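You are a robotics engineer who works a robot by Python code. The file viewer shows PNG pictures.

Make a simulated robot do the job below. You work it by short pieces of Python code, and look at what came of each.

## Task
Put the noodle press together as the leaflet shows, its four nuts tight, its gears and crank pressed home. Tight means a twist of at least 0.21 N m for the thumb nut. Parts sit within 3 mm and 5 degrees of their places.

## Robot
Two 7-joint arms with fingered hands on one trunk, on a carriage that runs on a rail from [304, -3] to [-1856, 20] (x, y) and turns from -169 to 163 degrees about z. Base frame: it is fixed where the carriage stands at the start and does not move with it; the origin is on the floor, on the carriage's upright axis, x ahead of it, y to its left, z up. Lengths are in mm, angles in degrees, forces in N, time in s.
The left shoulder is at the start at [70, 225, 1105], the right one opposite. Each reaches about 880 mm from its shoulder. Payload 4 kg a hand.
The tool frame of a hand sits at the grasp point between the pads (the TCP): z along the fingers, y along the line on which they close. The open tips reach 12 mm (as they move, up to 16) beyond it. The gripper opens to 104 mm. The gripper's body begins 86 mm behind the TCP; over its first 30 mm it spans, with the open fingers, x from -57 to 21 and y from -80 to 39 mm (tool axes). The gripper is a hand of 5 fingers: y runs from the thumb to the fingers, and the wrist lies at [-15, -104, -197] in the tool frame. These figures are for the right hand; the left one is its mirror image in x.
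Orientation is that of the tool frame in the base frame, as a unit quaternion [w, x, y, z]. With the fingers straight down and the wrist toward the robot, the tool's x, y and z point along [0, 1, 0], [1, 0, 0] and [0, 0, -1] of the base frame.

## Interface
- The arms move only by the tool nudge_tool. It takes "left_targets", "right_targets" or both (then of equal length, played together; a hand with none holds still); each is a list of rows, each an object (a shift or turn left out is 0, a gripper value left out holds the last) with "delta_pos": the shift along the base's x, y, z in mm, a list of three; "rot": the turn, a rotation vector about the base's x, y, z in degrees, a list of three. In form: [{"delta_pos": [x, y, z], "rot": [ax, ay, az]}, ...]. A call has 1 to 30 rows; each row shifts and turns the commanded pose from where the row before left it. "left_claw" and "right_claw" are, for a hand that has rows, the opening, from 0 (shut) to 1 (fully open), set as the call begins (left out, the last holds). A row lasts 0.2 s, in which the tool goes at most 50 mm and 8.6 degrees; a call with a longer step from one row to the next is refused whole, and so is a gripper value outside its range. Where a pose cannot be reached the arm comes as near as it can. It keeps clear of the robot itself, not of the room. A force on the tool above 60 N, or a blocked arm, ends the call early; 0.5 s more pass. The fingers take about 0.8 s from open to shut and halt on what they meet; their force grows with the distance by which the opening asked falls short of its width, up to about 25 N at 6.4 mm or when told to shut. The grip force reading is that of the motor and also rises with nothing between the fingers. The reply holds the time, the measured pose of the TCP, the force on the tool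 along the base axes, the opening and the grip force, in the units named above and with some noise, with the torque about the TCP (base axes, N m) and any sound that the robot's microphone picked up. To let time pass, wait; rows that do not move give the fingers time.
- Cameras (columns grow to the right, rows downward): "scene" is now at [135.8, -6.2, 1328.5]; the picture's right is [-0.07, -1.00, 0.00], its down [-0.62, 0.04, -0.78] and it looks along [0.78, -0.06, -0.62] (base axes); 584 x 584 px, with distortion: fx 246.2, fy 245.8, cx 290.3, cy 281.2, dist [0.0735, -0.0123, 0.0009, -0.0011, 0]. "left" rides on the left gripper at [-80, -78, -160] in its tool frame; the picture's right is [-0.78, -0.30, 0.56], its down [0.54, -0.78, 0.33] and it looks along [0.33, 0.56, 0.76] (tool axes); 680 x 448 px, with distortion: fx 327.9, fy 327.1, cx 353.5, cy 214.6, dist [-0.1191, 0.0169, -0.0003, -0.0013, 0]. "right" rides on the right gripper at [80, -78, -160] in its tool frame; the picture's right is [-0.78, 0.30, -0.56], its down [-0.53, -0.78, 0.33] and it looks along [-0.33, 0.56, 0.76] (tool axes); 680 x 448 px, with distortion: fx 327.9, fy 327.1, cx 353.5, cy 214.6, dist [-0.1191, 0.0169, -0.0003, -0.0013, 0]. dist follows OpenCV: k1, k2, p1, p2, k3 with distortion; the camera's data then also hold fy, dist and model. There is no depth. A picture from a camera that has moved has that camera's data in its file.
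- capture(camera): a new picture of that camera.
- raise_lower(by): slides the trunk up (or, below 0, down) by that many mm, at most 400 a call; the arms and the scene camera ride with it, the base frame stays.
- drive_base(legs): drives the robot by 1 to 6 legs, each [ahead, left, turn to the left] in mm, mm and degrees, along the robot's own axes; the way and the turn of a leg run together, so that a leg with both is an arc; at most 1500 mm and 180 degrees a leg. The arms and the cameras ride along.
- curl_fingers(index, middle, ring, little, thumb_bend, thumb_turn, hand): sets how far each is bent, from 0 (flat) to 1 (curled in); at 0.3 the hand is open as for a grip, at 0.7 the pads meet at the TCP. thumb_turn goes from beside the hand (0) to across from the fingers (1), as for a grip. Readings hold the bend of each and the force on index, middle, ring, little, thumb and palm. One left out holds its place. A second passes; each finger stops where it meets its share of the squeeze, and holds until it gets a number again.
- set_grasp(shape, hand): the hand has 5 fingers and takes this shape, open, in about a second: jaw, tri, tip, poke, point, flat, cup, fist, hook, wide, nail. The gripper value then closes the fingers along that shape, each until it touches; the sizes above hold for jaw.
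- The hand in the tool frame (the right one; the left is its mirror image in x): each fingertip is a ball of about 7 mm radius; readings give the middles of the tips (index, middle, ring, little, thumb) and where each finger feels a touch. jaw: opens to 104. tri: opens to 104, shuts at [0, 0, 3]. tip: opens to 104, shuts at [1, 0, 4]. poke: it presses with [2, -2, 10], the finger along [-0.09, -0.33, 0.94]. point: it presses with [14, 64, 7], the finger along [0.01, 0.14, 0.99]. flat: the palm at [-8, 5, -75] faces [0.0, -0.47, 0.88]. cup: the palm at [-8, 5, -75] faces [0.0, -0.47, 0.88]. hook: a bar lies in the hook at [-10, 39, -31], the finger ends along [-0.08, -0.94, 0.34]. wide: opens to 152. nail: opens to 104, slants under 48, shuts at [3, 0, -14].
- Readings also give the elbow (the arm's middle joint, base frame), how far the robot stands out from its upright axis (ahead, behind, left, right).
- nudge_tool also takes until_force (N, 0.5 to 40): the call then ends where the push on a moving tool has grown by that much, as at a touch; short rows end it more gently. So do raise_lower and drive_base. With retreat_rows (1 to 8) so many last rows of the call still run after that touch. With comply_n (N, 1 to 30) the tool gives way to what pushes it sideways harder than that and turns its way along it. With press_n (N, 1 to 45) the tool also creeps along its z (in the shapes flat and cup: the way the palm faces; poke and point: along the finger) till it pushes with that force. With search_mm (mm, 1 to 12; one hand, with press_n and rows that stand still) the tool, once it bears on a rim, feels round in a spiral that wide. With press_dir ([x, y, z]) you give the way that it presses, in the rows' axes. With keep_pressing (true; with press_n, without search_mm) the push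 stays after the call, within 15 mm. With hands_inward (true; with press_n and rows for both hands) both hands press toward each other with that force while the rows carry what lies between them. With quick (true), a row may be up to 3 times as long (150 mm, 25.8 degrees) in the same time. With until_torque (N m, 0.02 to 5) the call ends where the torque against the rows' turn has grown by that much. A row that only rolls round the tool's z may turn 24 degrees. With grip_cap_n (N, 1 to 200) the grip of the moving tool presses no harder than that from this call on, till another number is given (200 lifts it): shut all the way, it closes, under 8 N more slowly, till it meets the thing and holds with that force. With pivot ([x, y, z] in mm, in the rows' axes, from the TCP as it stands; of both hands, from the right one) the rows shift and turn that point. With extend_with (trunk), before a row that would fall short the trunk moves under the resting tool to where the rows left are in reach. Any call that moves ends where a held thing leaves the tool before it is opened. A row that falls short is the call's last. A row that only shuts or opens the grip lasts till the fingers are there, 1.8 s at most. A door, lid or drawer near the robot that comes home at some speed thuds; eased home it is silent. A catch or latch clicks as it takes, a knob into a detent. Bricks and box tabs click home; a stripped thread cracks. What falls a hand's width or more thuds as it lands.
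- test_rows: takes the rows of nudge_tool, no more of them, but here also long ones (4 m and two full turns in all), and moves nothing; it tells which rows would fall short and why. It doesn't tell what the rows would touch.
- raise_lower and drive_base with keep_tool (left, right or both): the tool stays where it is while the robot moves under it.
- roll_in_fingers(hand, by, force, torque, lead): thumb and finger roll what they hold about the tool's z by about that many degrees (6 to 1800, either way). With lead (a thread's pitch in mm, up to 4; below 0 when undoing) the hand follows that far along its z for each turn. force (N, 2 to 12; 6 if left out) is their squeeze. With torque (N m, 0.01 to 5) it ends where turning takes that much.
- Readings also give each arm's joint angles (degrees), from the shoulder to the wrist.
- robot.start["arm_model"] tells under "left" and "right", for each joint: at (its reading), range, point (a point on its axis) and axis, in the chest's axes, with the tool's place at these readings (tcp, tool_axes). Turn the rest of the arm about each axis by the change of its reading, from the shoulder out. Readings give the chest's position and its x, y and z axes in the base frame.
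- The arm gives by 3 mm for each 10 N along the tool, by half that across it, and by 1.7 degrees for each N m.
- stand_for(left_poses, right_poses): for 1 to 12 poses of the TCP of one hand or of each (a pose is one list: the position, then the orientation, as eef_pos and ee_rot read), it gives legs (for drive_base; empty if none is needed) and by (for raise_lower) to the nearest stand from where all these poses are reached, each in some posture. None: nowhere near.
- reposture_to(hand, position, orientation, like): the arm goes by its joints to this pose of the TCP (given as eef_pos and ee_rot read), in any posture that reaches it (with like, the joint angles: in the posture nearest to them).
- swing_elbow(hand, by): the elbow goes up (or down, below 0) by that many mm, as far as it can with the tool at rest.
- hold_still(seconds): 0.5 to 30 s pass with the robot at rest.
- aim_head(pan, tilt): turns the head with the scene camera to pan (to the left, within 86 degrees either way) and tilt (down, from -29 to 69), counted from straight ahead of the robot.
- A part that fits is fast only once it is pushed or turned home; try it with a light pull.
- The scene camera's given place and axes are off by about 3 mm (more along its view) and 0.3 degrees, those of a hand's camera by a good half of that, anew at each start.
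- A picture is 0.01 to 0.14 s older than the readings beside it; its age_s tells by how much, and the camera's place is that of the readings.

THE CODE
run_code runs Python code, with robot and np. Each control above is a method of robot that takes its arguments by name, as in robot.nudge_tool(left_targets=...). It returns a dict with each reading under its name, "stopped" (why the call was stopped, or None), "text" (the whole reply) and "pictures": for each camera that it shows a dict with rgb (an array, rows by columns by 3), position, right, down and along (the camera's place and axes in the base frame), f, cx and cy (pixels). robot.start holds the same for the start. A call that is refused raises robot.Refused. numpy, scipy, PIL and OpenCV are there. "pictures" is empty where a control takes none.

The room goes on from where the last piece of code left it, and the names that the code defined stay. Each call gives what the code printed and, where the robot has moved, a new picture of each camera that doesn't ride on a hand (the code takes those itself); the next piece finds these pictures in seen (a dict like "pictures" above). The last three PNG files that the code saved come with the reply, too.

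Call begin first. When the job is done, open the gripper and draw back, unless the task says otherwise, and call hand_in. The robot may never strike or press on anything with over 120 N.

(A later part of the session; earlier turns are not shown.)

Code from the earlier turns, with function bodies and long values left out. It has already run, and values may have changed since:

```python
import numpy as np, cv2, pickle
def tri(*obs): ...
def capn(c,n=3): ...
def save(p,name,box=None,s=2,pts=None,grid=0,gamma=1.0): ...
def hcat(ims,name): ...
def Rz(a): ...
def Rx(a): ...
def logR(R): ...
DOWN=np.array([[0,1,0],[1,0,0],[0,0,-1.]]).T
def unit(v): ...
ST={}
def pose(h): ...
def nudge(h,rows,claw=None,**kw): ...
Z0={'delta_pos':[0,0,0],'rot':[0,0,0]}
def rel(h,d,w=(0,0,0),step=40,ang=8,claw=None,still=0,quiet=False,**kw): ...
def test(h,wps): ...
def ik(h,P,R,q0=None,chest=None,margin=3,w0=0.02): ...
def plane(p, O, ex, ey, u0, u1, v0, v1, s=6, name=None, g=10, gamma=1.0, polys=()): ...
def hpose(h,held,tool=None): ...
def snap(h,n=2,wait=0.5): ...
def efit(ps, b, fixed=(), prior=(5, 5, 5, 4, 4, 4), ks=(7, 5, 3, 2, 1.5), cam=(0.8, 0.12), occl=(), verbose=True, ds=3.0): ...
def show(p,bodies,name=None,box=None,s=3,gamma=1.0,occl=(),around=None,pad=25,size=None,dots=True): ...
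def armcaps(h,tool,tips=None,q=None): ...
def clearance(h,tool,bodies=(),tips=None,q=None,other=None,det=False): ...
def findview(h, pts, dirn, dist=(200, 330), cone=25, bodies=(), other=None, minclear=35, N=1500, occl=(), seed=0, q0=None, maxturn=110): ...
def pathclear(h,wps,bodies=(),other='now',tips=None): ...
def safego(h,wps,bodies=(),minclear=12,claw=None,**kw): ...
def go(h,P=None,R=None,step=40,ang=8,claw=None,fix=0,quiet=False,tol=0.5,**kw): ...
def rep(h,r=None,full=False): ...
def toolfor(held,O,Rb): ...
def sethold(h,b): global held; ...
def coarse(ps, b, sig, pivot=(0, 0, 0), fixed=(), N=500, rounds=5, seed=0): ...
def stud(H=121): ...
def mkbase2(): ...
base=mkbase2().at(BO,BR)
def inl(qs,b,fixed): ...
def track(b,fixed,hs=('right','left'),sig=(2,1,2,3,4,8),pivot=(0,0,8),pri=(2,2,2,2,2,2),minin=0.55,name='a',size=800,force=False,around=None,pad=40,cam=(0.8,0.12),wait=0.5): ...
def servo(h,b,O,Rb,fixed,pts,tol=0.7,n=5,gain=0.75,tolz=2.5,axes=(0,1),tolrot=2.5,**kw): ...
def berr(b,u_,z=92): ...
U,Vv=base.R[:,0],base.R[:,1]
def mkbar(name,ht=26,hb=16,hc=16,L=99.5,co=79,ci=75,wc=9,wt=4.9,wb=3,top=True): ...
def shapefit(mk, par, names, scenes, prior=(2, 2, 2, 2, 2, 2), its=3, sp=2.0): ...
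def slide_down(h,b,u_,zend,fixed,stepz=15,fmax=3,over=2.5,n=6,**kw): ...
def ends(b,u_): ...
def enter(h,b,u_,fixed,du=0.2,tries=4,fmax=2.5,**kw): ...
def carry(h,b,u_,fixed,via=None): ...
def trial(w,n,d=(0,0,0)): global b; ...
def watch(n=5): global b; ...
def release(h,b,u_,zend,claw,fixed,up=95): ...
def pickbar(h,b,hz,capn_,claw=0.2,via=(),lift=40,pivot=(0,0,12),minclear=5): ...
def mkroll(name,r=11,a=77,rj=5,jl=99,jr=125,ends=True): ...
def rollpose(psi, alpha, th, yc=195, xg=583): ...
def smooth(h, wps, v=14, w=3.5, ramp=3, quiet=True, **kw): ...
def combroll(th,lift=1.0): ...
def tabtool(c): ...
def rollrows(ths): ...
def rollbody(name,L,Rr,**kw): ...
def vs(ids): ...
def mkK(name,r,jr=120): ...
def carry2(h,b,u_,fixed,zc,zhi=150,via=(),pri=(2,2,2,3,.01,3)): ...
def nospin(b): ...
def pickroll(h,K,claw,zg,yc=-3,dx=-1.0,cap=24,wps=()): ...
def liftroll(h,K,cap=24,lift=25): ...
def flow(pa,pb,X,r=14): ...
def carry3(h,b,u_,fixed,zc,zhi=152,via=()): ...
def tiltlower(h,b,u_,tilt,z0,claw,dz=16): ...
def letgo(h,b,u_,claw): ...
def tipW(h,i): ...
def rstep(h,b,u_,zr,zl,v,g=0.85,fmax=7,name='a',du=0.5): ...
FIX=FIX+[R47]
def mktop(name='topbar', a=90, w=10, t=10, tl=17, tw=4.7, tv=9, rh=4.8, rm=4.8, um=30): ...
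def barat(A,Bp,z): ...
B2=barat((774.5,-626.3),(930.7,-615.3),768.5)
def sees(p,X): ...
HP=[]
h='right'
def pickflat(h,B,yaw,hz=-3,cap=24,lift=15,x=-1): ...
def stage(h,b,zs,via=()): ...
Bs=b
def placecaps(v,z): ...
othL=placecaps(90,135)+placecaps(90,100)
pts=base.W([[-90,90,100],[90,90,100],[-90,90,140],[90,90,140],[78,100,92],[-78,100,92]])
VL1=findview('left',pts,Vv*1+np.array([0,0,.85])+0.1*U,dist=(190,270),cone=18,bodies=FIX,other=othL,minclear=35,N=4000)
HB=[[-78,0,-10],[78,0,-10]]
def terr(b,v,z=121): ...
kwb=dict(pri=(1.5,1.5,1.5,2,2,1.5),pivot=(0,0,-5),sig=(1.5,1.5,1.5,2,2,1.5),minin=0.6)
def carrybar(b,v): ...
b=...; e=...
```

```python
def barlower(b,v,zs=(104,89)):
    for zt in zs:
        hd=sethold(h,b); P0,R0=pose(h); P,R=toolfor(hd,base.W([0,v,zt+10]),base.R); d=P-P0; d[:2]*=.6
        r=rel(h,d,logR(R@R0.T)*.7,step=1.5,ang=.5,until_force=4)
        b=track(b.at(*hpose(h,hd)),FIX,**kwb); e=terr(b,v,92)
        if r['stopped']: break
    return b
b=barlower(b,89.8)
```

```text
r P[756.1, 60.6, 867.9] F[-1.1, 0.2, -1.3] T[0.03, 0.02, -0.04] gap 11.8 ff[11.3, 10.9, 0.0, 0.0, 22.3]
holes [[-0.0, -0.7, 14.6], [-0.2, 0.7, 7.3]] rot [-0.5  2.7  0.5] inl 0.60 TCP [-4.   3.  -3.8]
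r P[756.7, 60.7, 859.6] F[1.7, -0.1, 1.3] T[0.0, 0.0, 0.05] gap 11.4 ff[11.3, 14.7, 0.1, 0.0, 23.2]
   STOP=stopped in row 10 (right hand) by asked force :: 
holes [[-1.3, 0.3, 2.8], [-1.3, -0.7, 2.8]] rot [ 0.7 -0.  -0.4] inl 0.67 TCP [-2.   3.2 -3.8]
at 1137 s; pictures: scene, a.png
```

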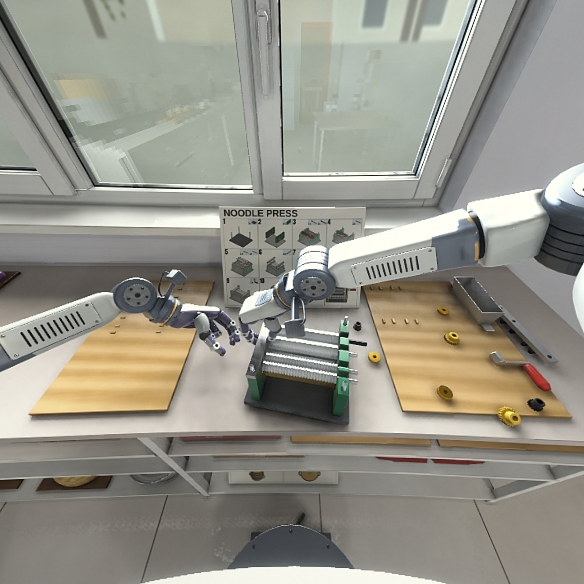

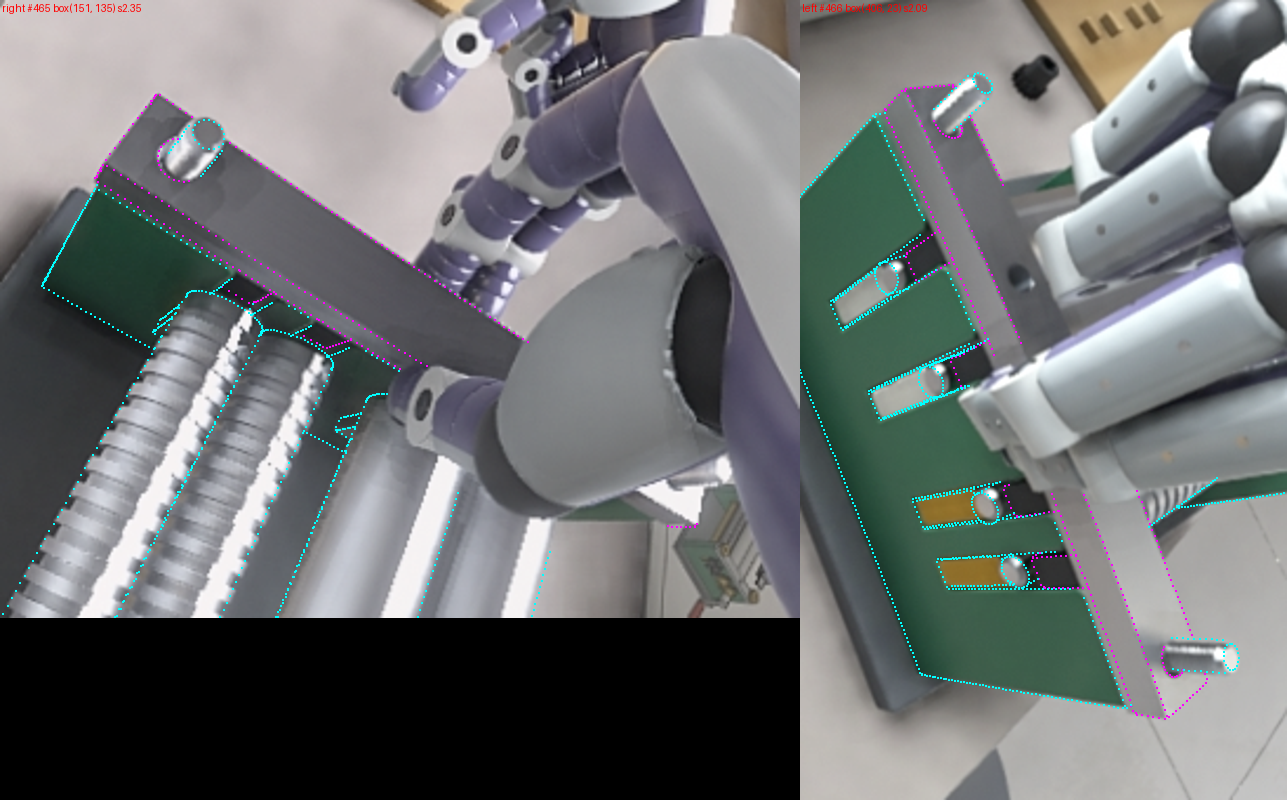

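```python
def barrelease(b,v):
    r=rel(h,[0,0,1],step=1,quiet=True)
    r=nudge(h,[Z0]*3,claw=0.30); rep(h,r)
    r=rel(h,[0,0,25],step=5,quiet=True,until_force=4); assert not r['stopped']
    rel(h,-Vv*15+[0,0,30],step=12,quiet=True)
    b=track(b.at(base.W([0,v,102.5]),base.R),FIX,**kwb); terr(b,v,92); return b
b=barrelease(b,89.8)
```

```text
r P[755.6, 61.3, 861.1] F[-0.1, -0.4, 0.2] T[0.02, 0.0, -0.04] gap 32.4 ff[0.0, 0.1, 0.0, 0.0, 0.0]
holes [[-1.1, 0.5, 2.7], [-1.1, -0.2, 2.4]] rot [ 0.6  0.1 -0.3] inl 0.73 TCP [ -3.  -10.8  54.6]
at 1142 s; pictures: scene, a.png
```

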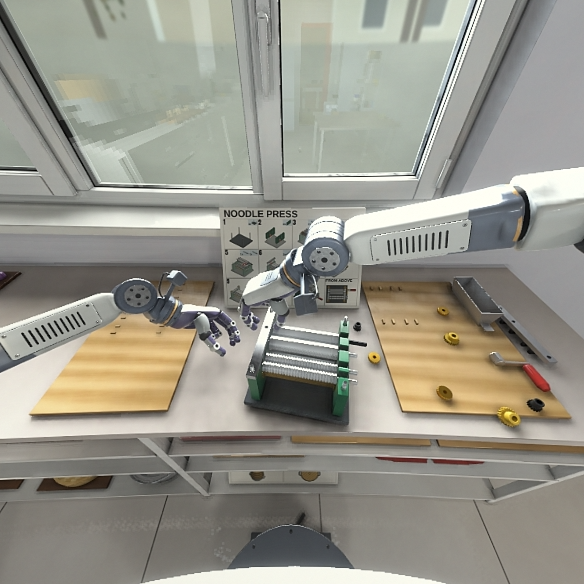

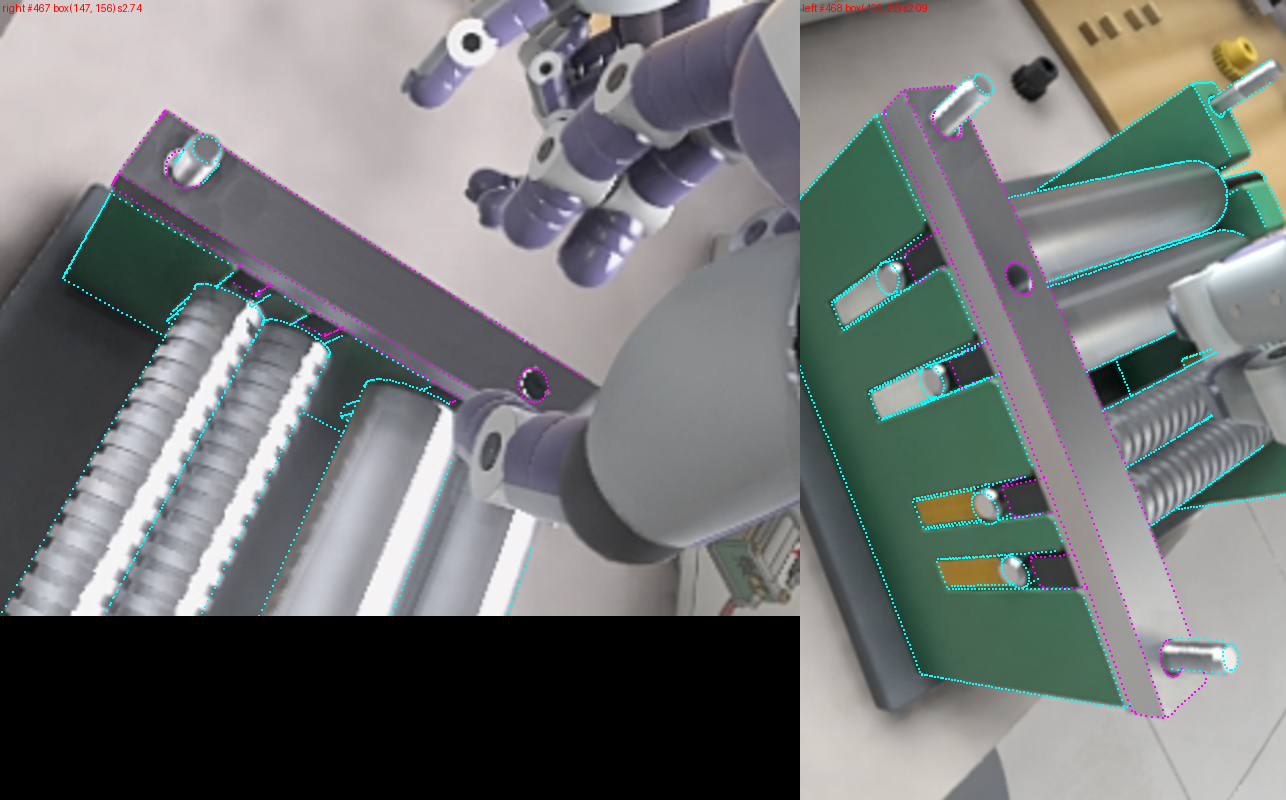

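```python
par,po=shapefit(lambda **k: mktop(**k),dict(t=11.5,tl=15.5,w=10,a=90,tv=9,tw=4.7),['t','tl','w','a','tw'],[[b.qs,b.O,b.R,FIX]])
TL=mktop(**par).at(*po[0]); print(base.L(TL.O))
q=b.qs[1]
hcat([plane(q,base.W([0,100,0]),-U,np.array([0,0,1.]),-100,100,50,125,s=7,g=10)],'a')
```

```text
{'t': 12.2, 'tl': 15.5, 'w': 9.9, 'a': 89.9, 'tw': 4.5} inl 0.83
[ -1.14  89.91 104.69]
at 1142 s; pictures: a.png
```

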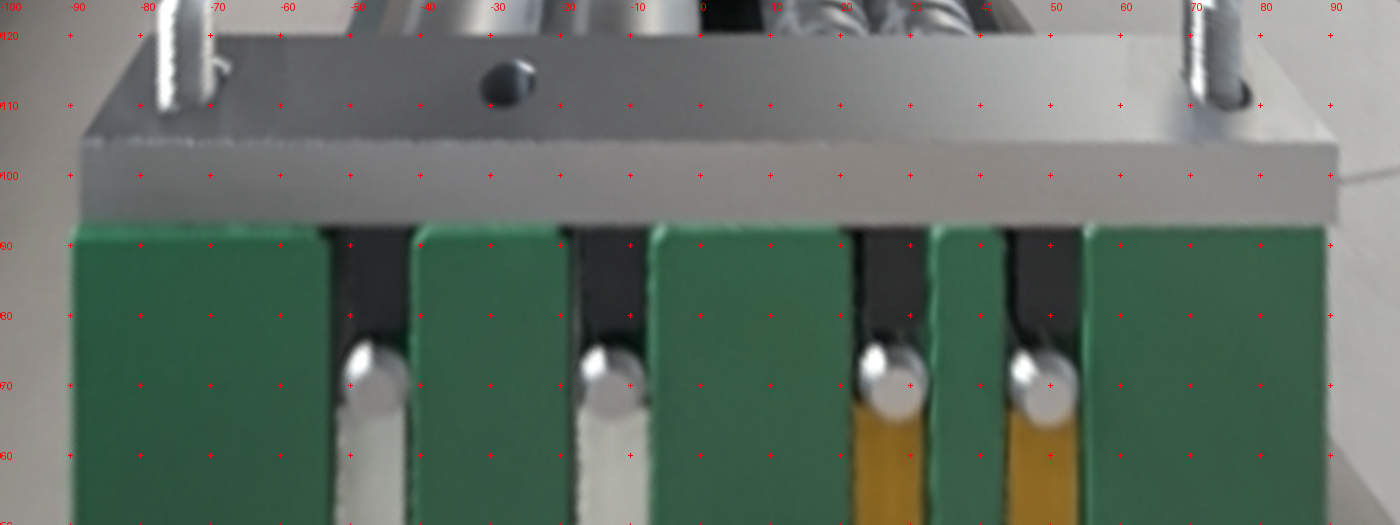

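```python
TOPB=mktop(t=12.1,tl=15.5,tw=4.5); TL=TOPB.at(TL.O,TL.R); FIX=FIX+[TL]
B2=TOPB.at(B2.O+[0,0,0.3],B2.R); HB=[[-78,0,-12],[78,0,-12]]
P,R=pose(h); Pg,Rg=B2.W([-1,0,-3]),B2.R@Rz(-90)@DOWN
safego(h,[(P+[0,-120,30],R),([790,-330,930],Rz(10)@DOWN),([820,-560,900],Rz(-70)@DOWN),(Pg+[0,0,100],Rg),(Pg+[0,0,45],Rg)],FIX+[B2],claw=0.32,minclear=3)
b=track(B2,[],hs=(h,),pri=(2,2,0.7,.3,.3,1),size=1000,pivot=(0,0,0),pad=80); print(b.O,logR(b.R),'%.2f'%b.score,b.L(pose(h)[0])); rep(h,full=True)
print(clearance(h,(b.W([-1,0,-3]),Rg),det=True))
```

```text
path {'topbar': 31.3, 'base': 53.0, 'hopper': 23.9, 'rightparts': 21.9, 'room': 55.9} ikerr 0.0 q [ 102.   63. -127.   73.   65.  -72.  105.]
[ 852.67 -622.72  768.72] [0.02 0.01 4.38] 0.85 [-0.85  0.4  41.28]
r P[851.8, -622.4, 810.0] F[-1.3, -0.2, -0.2] T[0.0, -0.02, -0.04] gap 33.9 ff[0.0, 0.1, 0.0, 0.0, 0.0]
   j[97.9, 64.1, -120.5, 72.8, 62.0, -73.8, 104.3] z[0.004, 0.002, -1.0] y[0.072, -0.997, -0.002] elbow[526.9, -531.4, 1122.0]
   tips[[8.8, 24.8, 4.0], [-7.8, 24.8, 4.2], [-24.5, -7.1, -55.0], [-36.8, -8.2, -62.3], [-0.1, -24.6, 2.8]]
{'room': 11.0, 'rightparts': -8.1, 'hopper': 14.1}
at 1151 s; pictures: scene, a.png
```

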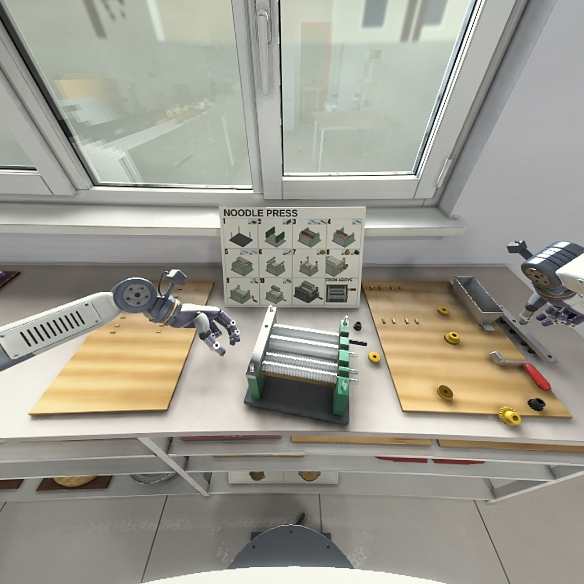

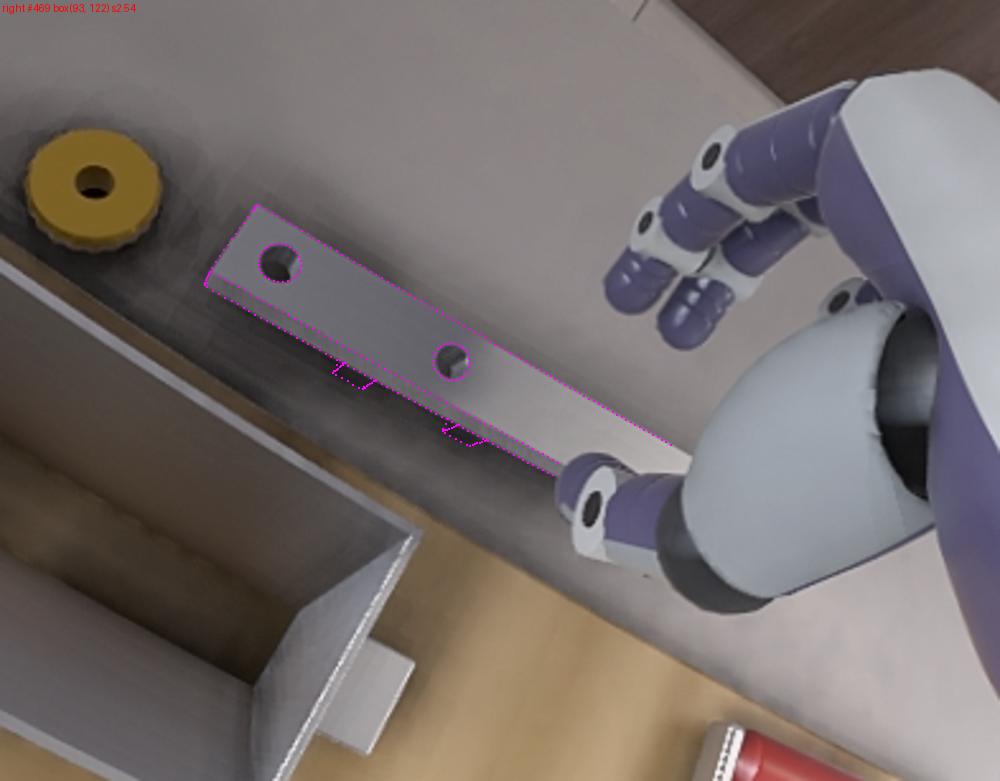

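```python
b=pickflat(h,b,-90,lift=22,hz=-3.5,x=-1)
P,R=pose(h)
b=stage(h,b,778.3,via=[(P+[-10,0,65],R),([790,-400,850],R)])
```

```text
r P[853.4, -621.7, 764.7] F[0.6, 0.2, -0.9] T[0.01, 0.01, 0.02] gap 33.9 ff[0.0, 0.1, 0.1, 0.0, 0.0]
[ 0.8   0.96 -4.02]
r P[853.5, -621.6, 764.7] F[1.1, -0.1, 0.8] T[-0.01, -0.03, 0.0] gap 14.5 ff[11.3, 10.4, 0.1, 0.1, 22.0]
[[8.2, 10.9, 4.2], [-10.2, 8.4, 1.9], None, None, [0.3, -10.3, 3.4]]
r P[852.1, -621.7, 788.6] F[0.6, -0.5, -0.5] T[0.01, 0.01, 0.02] gap 14.0 ff[10.9, 12.6, 0.1, 0.1, 23.7]
TCP in part [ 0.19  1.13 -2.85] [0.58 0.6  2.29] 0.87
r P[825.8, -553.0, 850.8] F[-1.1, -0.3, -0.3] T[0.01, 0.0, 0.04] gap 0.0 ff[0.0, 0.0, 0.1, 0.0, 0.0]
   STOP=stopped in row 8 (right hand): the held thing left the tool; the commanded pose is now the measured one :: 
r P[826.1, -552.5, 829.9] F[0.5, 0.3, 0.2] T[0.0, -0.03, 0.03] gap 0.0 ff[0.0, 0.1, 0.1, 0.0, 0.1]
coarse [12.6 -2.3 -0.3 -1.8  3.5 25.2]
inliers 0.16, after search 0.30
[ 839.43 -556.16  778.06] [-1.91  3.43 27.98] 0.30
path {'hopper': 20.3, 'rightparts': 31.5, 'topbar': 35.0} ikerr 14.3 q [  83.   39. -108.    7.  126. -111. -148.]
Traceback (most recent call last):
  File "code212", line 3, in <module>
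    b=stage(h,b,778.3,via=[(P+[-10,0,65],R),([790,-400,850],R)])
  File "code204", line 10, in stage
    safego(h,wps,FIX+[b],minclear=8); p1=b.qs[0]; p2=snap(h)
    ~~~~~~^^^^^^^^^^^^^^^^^^^^^^^^^^
AssertionError: path not clear
at 1170 s; pictures: scene, a.png, b.png
```

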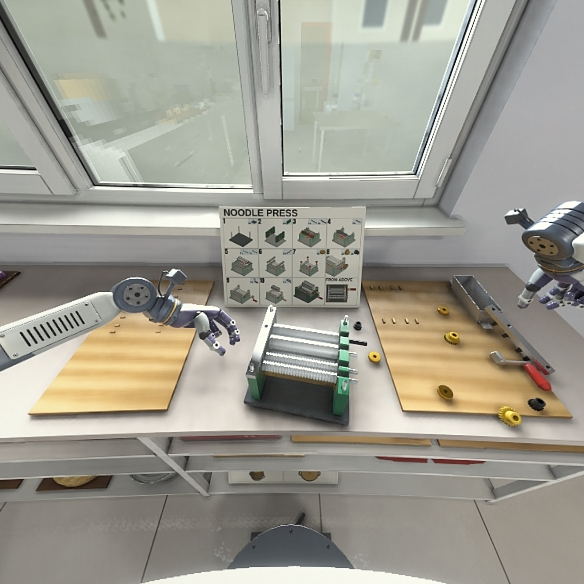

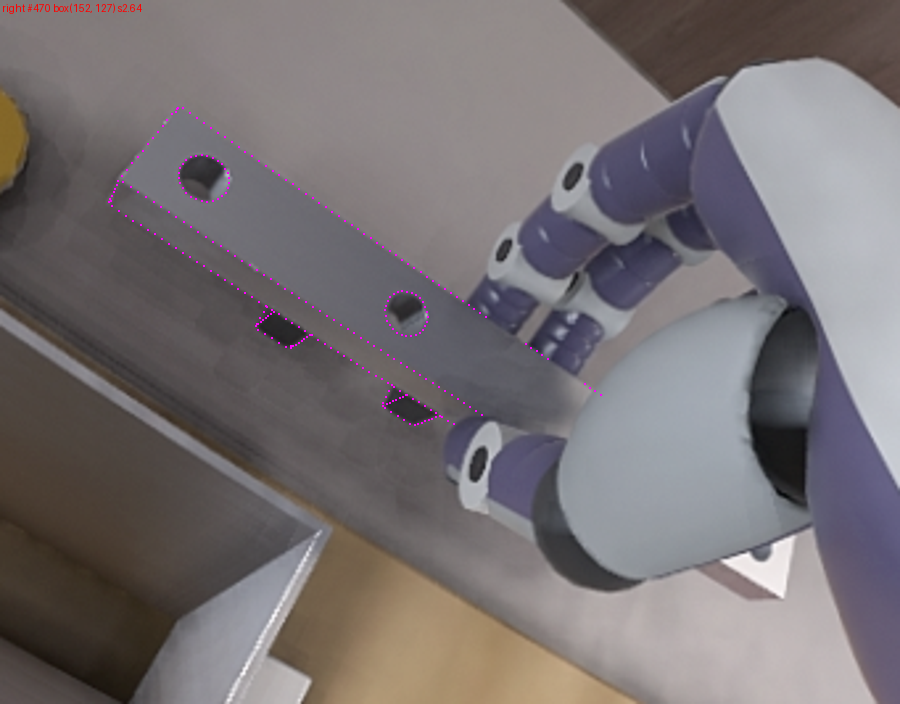

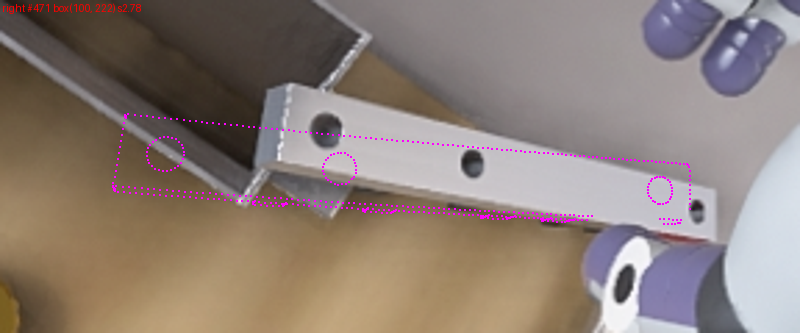

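```python
p1=snap(h); P,R=pose(h); rep(h,full=True)
safego(h,[([800,-520,930],Rz(-20)@DOWN)],FIX)
p2=snap(h)
save(p1,'a',s=2,grid=50,pts=HP); save(p2,'b',s=2,grid=50,pts=HP)
```

```text
r P[825.9, -552.1, 900.6] F[0.8, -0.1, 0.2] T[-0.04, -0.01, 0.01] gap 36.6 ff[0.1, 0.1, 0.1, 0.0, 0.0]
   j[108.6, 68.9, -115.6, 91.9, 61.0, -92.8, 107.7] z[0.0, -0.002, -1.0] y[0.08, -0.997, 0.002] elbow[497.9, -539.9, 1142.6]
   tips[[8.9, 24.5, 3.5], [-8.4, 25.8, 4.1], [-24.5, -6.8, -55.5], [-35.8, -7.8, -62.0], [-0.1, -26.2, 2.5]]
path {} ikerr 0.0 q [ 116.   90. -112.  106.   68.  -64.   41.]
at 1174 s; pictures: scene, a.png, b.png
```

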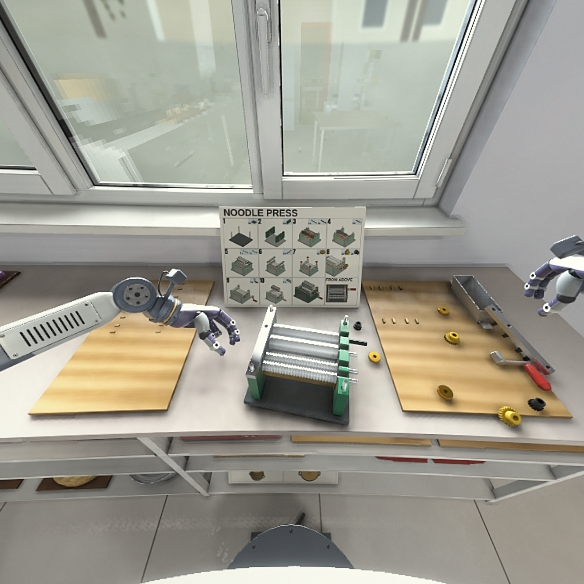

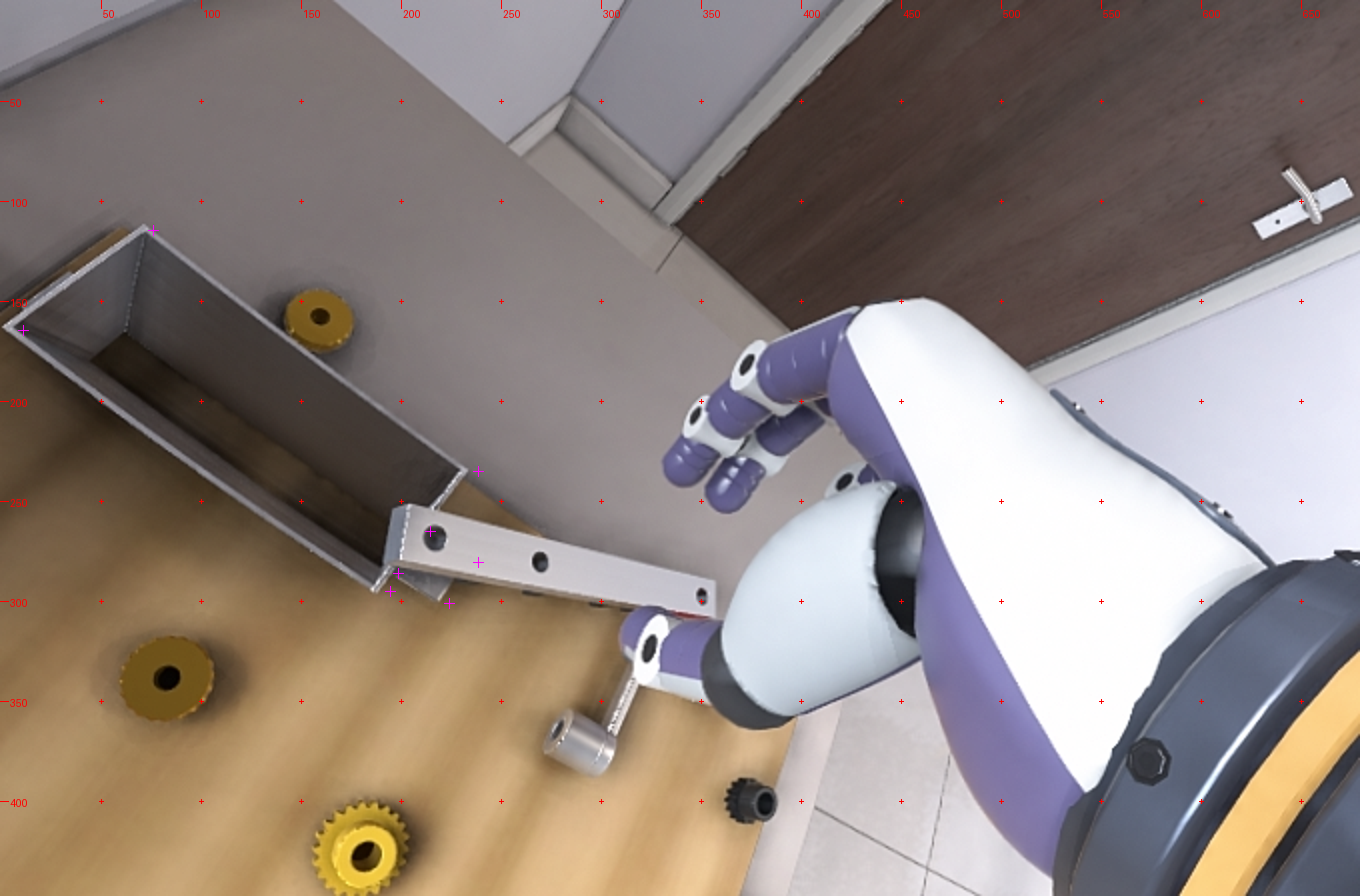

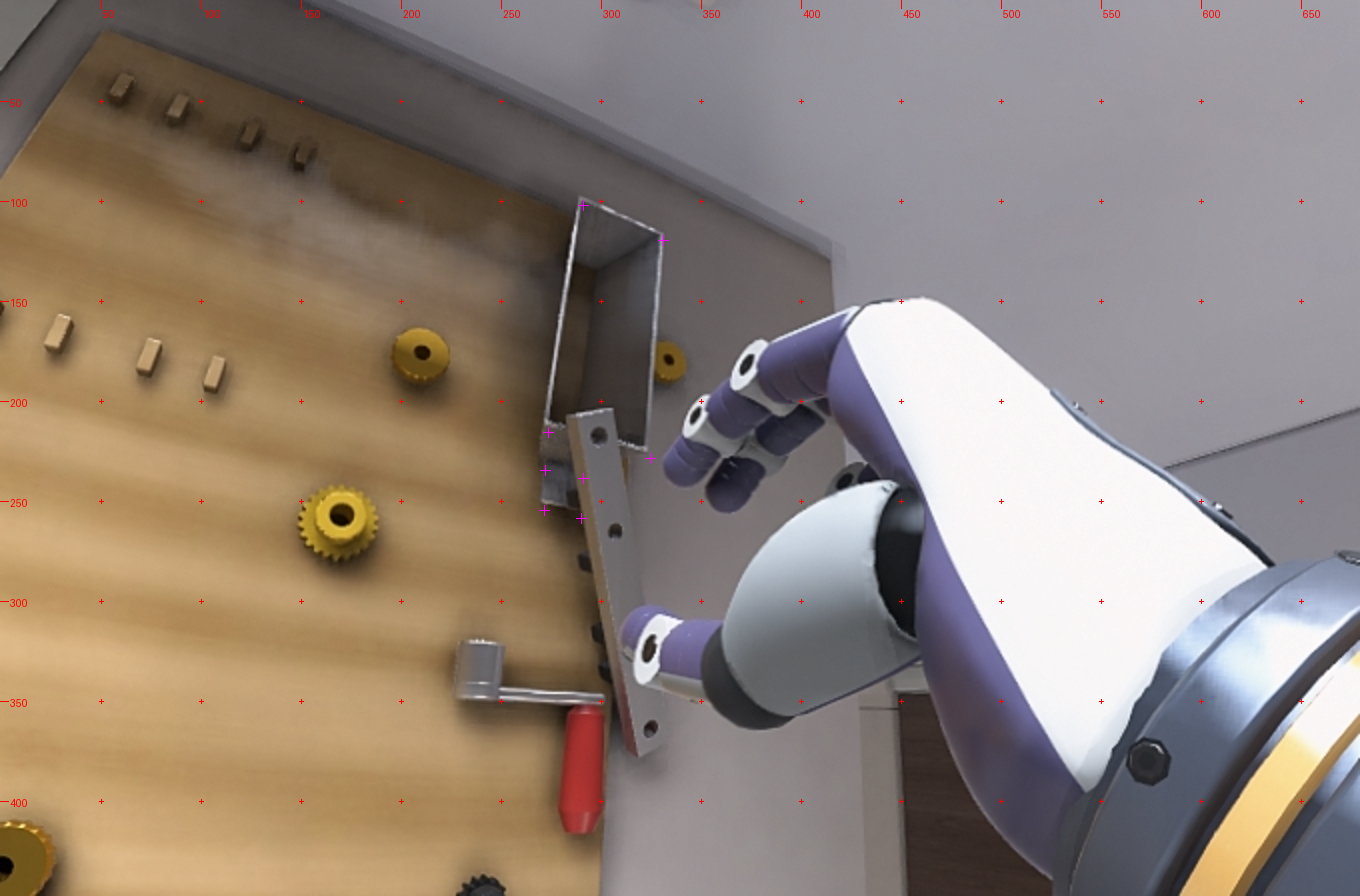

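```python
Xs=[tri((p1,a_),(p2,b_)) for a_,b_ in (((217,268.5),(299,217.5)),((270,280.5),(307,265)),((351,298),(325,364.5)))]; print(Xs)
x=unit(Xs[0][0]-Xs[2][0]); y=unit(np.cross([0,0,1.],x)); b0=TOPB.at((Xs[0][0]+Xs[2][0])/2,np.array([x,y,np.cross(x,y)]).T)
b,qs=efit([p1,p2],b0,[],prior=(2,2,2,8,2,2),cam=(0.5,0.05)); print(b.O,b.R,logR(b.R))
hcat([show(q,[b],size=800) for q in qs],'a')
for yw in (-90,):
    T=(b.W([0,0,-3.5]),b.R@Rz(yw)@DOWN); q,e=ik(h,*T,[98,64,-120,73,62,-74,104]); print(e,np.round(q),clearance(h,T,[],q=q,det=True)); print(test(h,[(T[0]-T[1][:,2]*80,T[1]),T])[:300])
```

```text
[(array([ 878.66, -536.92,  818.76]), array([0.21, 0.15])), (array([ 837.82, -556.32,  803.72]), array([0.36, 0.28])), (array([ 745.18, -601.32,  767.28]), array([0.11, 0.11]))]
efit d [ 0.46  0.18  0.37 -0.72  0.27 -0.14] sd [0.56 0.5  0.85 0.67 0.38 0.17] inl 446/531 fixed 0/0 cam [[-0.1, 0.0, -0.1, -0.0, -0.0, 0.0], [0.1, 0.1, 0.1, -0.0, 0.0, -0.0]]
[ 812.12 -568.82  793.52] [[ 0.85 -0.43 -0.3 ]
 [ 0.41  0.9  -0.13]
 [ 0.32 -0.01  0.95]] [  3.57 -18.72  25.26]
0.011620277452065867 [  97.   85. -121.  101.   40.  -51.  112.] {'room': 33.4, 'rightparts': -1.0, 'hopper': 34.5}
every row is in reach
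right fingertips at the last pose, as now bent (base frame): [[832.0, -586.0, 790.0], [817.0, -594.0, 784.0], [772.0, -579.0, 836.0], [760.0, -583.0, 838.0], [803.0, -544.0, 788.0]]
at 1174 s; pictures: scene, a.png
```

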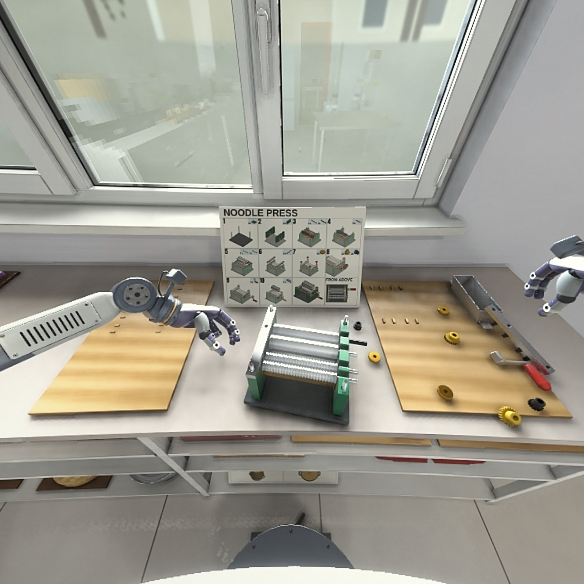

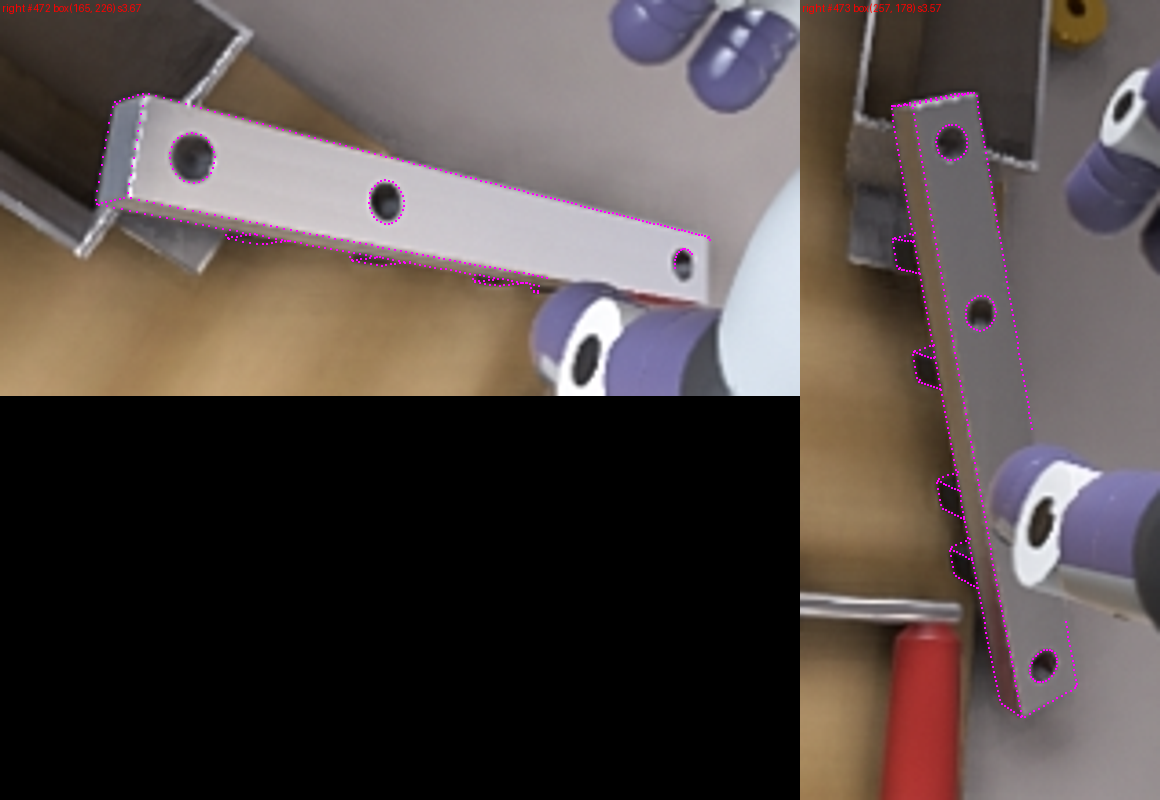

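```python
B2=b; Pg,Rg=B2.W([-1,0,-3]),B2.R@Rz(-90)@DOWN; ax=-Rg[:,2]
safego(h,[(Pg+ax*90,Rg),(Pg+ax*35,Rg)],FIX+[B2],claw=0.34,minclear=3,step=25,ang=6)
p3=snap(h); b,qs=efit([p3],B2,[],prior=(1.5,1.5,1,.5,.5,.5),cam=(0.01,0.01)); B2=b; Pg=B2.W([-1,0,-3])
go(h,Pg+ax*10,Rg,step=5,quiet=True,until_force=3); go(h,Pg,Rg,step=2.5,until_force=3,fix=1,tol=0.8); print(B2.L(pose(h)[0]))
r=nudge(h,[Z0]*4,claw=0,grip_cap_n=10); rep(h,r,True); print(ST[h+'_touch'])
hd=sethold(h,B2); r=rel(h,[-6,0,14],step=3,still=2); b=B2.at(*hpose(h,hd))
for i in range(2):
    b=track(b,[],hs=(h,),pri=(1,1,1.5,2,2,2),size=900,pivot=(0,0,-5),sig=(1,1,2,3,3,3),minin=.7,wait=2*i+.5); print('TCP in part',b.L(pose(h)[0]),logR(b.R.T@pose(h)[1]@DOWN.T@Rz(90)),'%.2f'%b.score,ST[h+'_touch'],ST[h+'_finger forces'])
```

```text
path {'rightparts': 31.8, 'topbar': 23.5, 'hopper': 52.2} ikerr 0.0 q [ 102.   90. -120.  104.   43.  -55.  105.]
efit d [ 0.57 -0.5  -0.1   0.1   0.04  0.01] sd [0.25 0.34 0.77 0.44 0.45 0.24] inl 152/177 fixed 0/0 cam [[0.0, 0.0, -0.0, -0.0, 0.0, 0.0]]
r P[813.0, -567.4, 789.2] F[0.3, -0.1, -0.4] T[0.02, 0.02, 0.01] gap 36.0 ff[0.1, 0.1, 0.0, 0.1, 0.0]
[-0.63  1.44 -4.44]
r P[813.0, -567.5, 788.9] F[-1.0, 0.5, -0.2] T[0.02, 0.04, 0.0] gap 17.6 ff[4.4, 4.3, 0.1, 0.0, 8.9]
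   j[94.3, 85.6, -117.5, 101.2, 40.4, -52.1, 110.7] z[0.292, 0.129, -0.947] y[0.431, -0.902, 0.01] elbow[408.5, -568.8, 1094.9]
   tips[[7.6, 16.2, 4.0], [-9.2, 16.1, 2.9], [-24.5, -7.4, -62.2], [-35.9, -8.2, -67.3], [0.5, -14.8, 2.9]]
[[7.9, 11.0, 4.1], [-9.0, 10.4, 3.7], None, None, [0.0, -9.1, 1.3]]
r P[808.5, -567.4, 802.2] F[0.5, 0.4, -0.8] T[0.0, -0.02, 0.0] gap 14.8 ff[2.1, 3.1, 0.0, 0.0, 6.3]
coarse [-2.4  2.1  0.3  0.5 -1.   8.5]
inliers 0.15, after search 0.36
TCP in part [ 1.71 -1.04 -4.74] [ 0.1   0.24 -7.8 ] 0.36 [[7.9, 6.5, 4.8], [-9.2, 7.5, 3.9], None, None, [-5.4, -11.6, 10.7]] [2.3, 3.1, 0.0, 0.0, 6.3, 0.1]
coarse [-0.2  1.8 -6.2 -4.6  3.6 -6.1]
inliers 0.32, after search 0.57
TCP in part [ 2.02 -4.56  2.22] [ 6.11 -1.73 -0.56] 0.57 [[8.0, 6.9, 3.6], [-8.8, 7.7, 3.4], None, None, [-5.2, -11.0, 9.8]] [2.3, 3.5, 0.1, 0.0, 7.0, 0.0]
at 1188 s; pictures: scene, a.png
```

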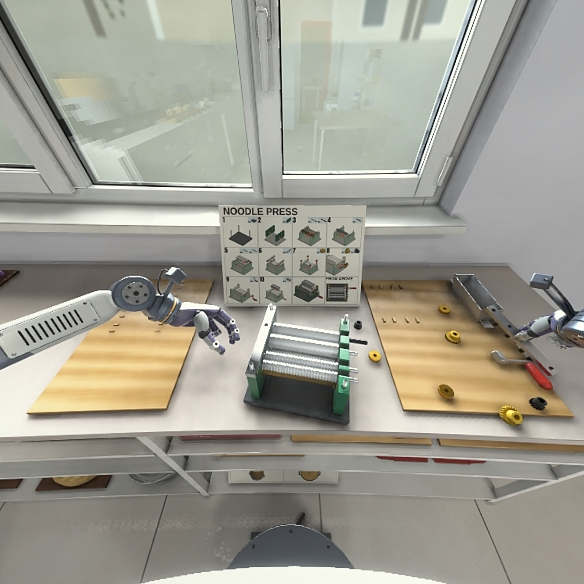

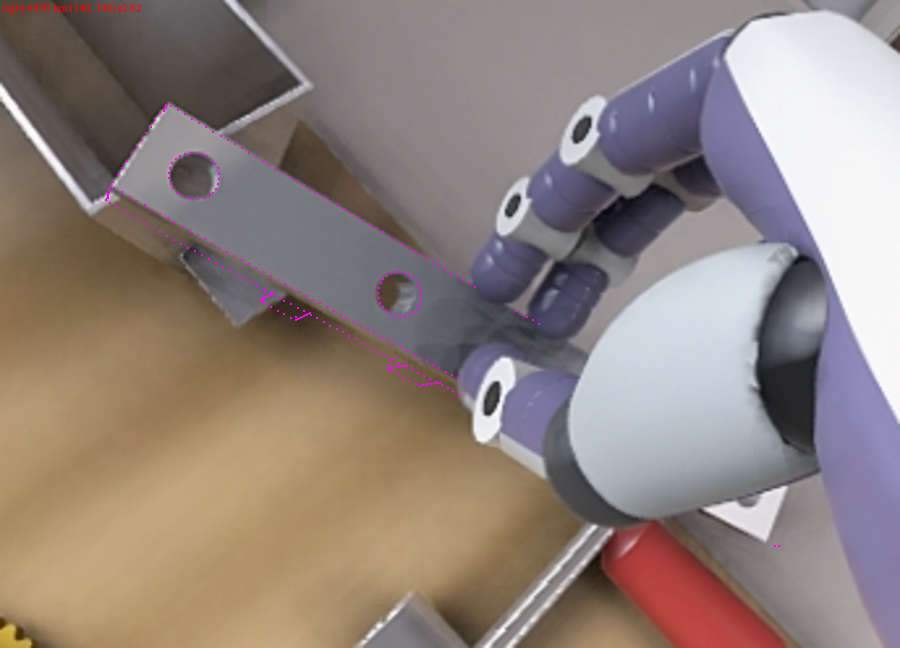

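```python
p=snap(h,3,0); best=None
for ro in (-25,-15,15,25):
    b0=b.at(b.O,b.R@Rx(ro)); bb,qs=efit([p],b0,[],prior=(3,3,3,8,3,3),cam=(0.01,0.01),verbose=False); s_=inl(qs,bb,[]); print(ro,'%.2f'%s_,bb.O,logR(B2.R.T@bb.R))
    if best is None or s_>best[0]: best=(s_,bb)
b=best[1]; print(B2.O,b.L(pose(h)[0])); ps=capn('scene',3)
hcat([show(p,[b],size=800),show(ps,[b],size=700,pad=15)],'a')
```

```text
-25 0.90 [ 806.18 -564.08  796.69] [-26.91   2.75   0.4 ]
-15 0.85 [ 806.39 -564.23  796.68] [-21.33   2.75   0.38]
15 0.58 [ 805.16 -563.81  798.82] [-6.48  0.6   0.83]
25 0.53 [ 803.53 -563.13  801.5 ] [-1.98  0.24  0.96]
[ 812.85 -569.02  793.62] [ 1.99 -5.87  2.54]
at 1188 s; pictures: a.png
```

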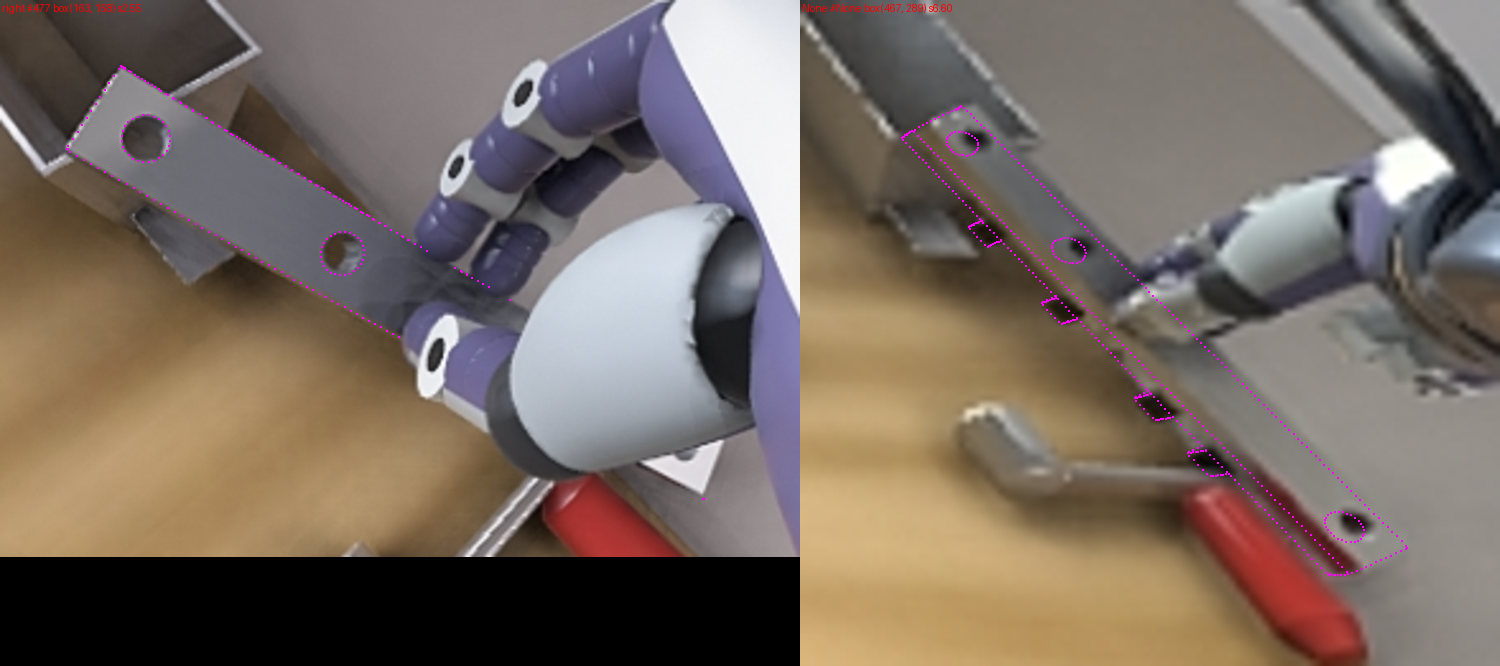

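```python
rep(h,full=True)
r=rel(h,[4,0,-6],step=1,until_force=3); print(ST[h+'_touch'])
r=nudge(h,[Z0]*3,claw=0.36); rep(h,r)
p1=snap(h)
r=rel(h,ax*45,step=8,quiet=True); p2=snap(h)
best=None
for ro in (-25,-12,0):
    for sh in (0,-5):
        b0=B2.at(B2.O+[sh,0,0],B2.R@Rx(ro)); bb,qs=efit([p1,p2],b0,[],prior=(3,3,3,8,3,3),cam=(0.3,0.03),verbose=False); s_=inl(qs,bb,[]); print(ro,'%.2f'%s_,bb.O,logR(B2.R.T@bb.R))
        if best is None or s_>best[0]: best=(s_,bb)
b=best[1]; hcat([show(p,[b],size=800,pad=50) for p in (p1,p2)],'a')
```

```text
r P[808.4, -567.5, 802.0] F[0.8, -0.6, -1.4] T[-0.02, 0.02, 0.0] gap 14.7 ff[2.3, 3.5, 0.1, 0.0, 7.0]
   j[95.3, 87.2, -116.1, 103.0, 41.5, -53.9, 108.6] z[0.292, 0.129, -0.947] y[0.431, -0.902, 0.01] elbow[398.4, -568.7, 1094.8]
   tips[[7.6, 12.5, 2.5], [-10.0, 12.3, 3.2], [-25.0, -4.9, -66.2], [-37.1, -4.0, -70.6], [0.3, -10.0, 1.7]]
r P[808.8, -565.2, 801.4] F[-0.9, -0.5, 0.4] T[-0.01, 0.0, 0.04] gap 14.4 ff[2.1, 4.8, 0.1, 0.0, 7.7]
   STOP=stopped in row 6 (right hand) by asked force :: 
[[8.4, 7.3, 3.5], [-8.8, 7.5, 4.2], None, None, [-4.4, -11.0, 10.8]]
r P[808.9, -565.1, 801.3] F[0.3, -0.9, 0.1] T[0.02, -0.01, 0.01] gap 36.7 ff[0.0, 0.1, 0.1, 0.1, 0.0]
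-25 0.26 [ 810.74 -569.18  791.86] [-23.51  -0.72   1.46]
-25 0.30 [ 808.76 -567.88  793.58] [-28.02  -1.6    1.75]
-12 0.26 [ 811.37 -569.38  789.94] [-13.34   1.14   0.7 ]
-12 0.29 [ 808.   -567.14  793.92] [-9.02  0.85  0.05]
0 0.29 [ 810.84 -568.78  790.55] [-5.65  1.49  0.32]
0 0.34 [ 808.41 -567.87  794.21] [-1.42  1.    1.43]
at 1194 s; pictures: scene, a.png
```

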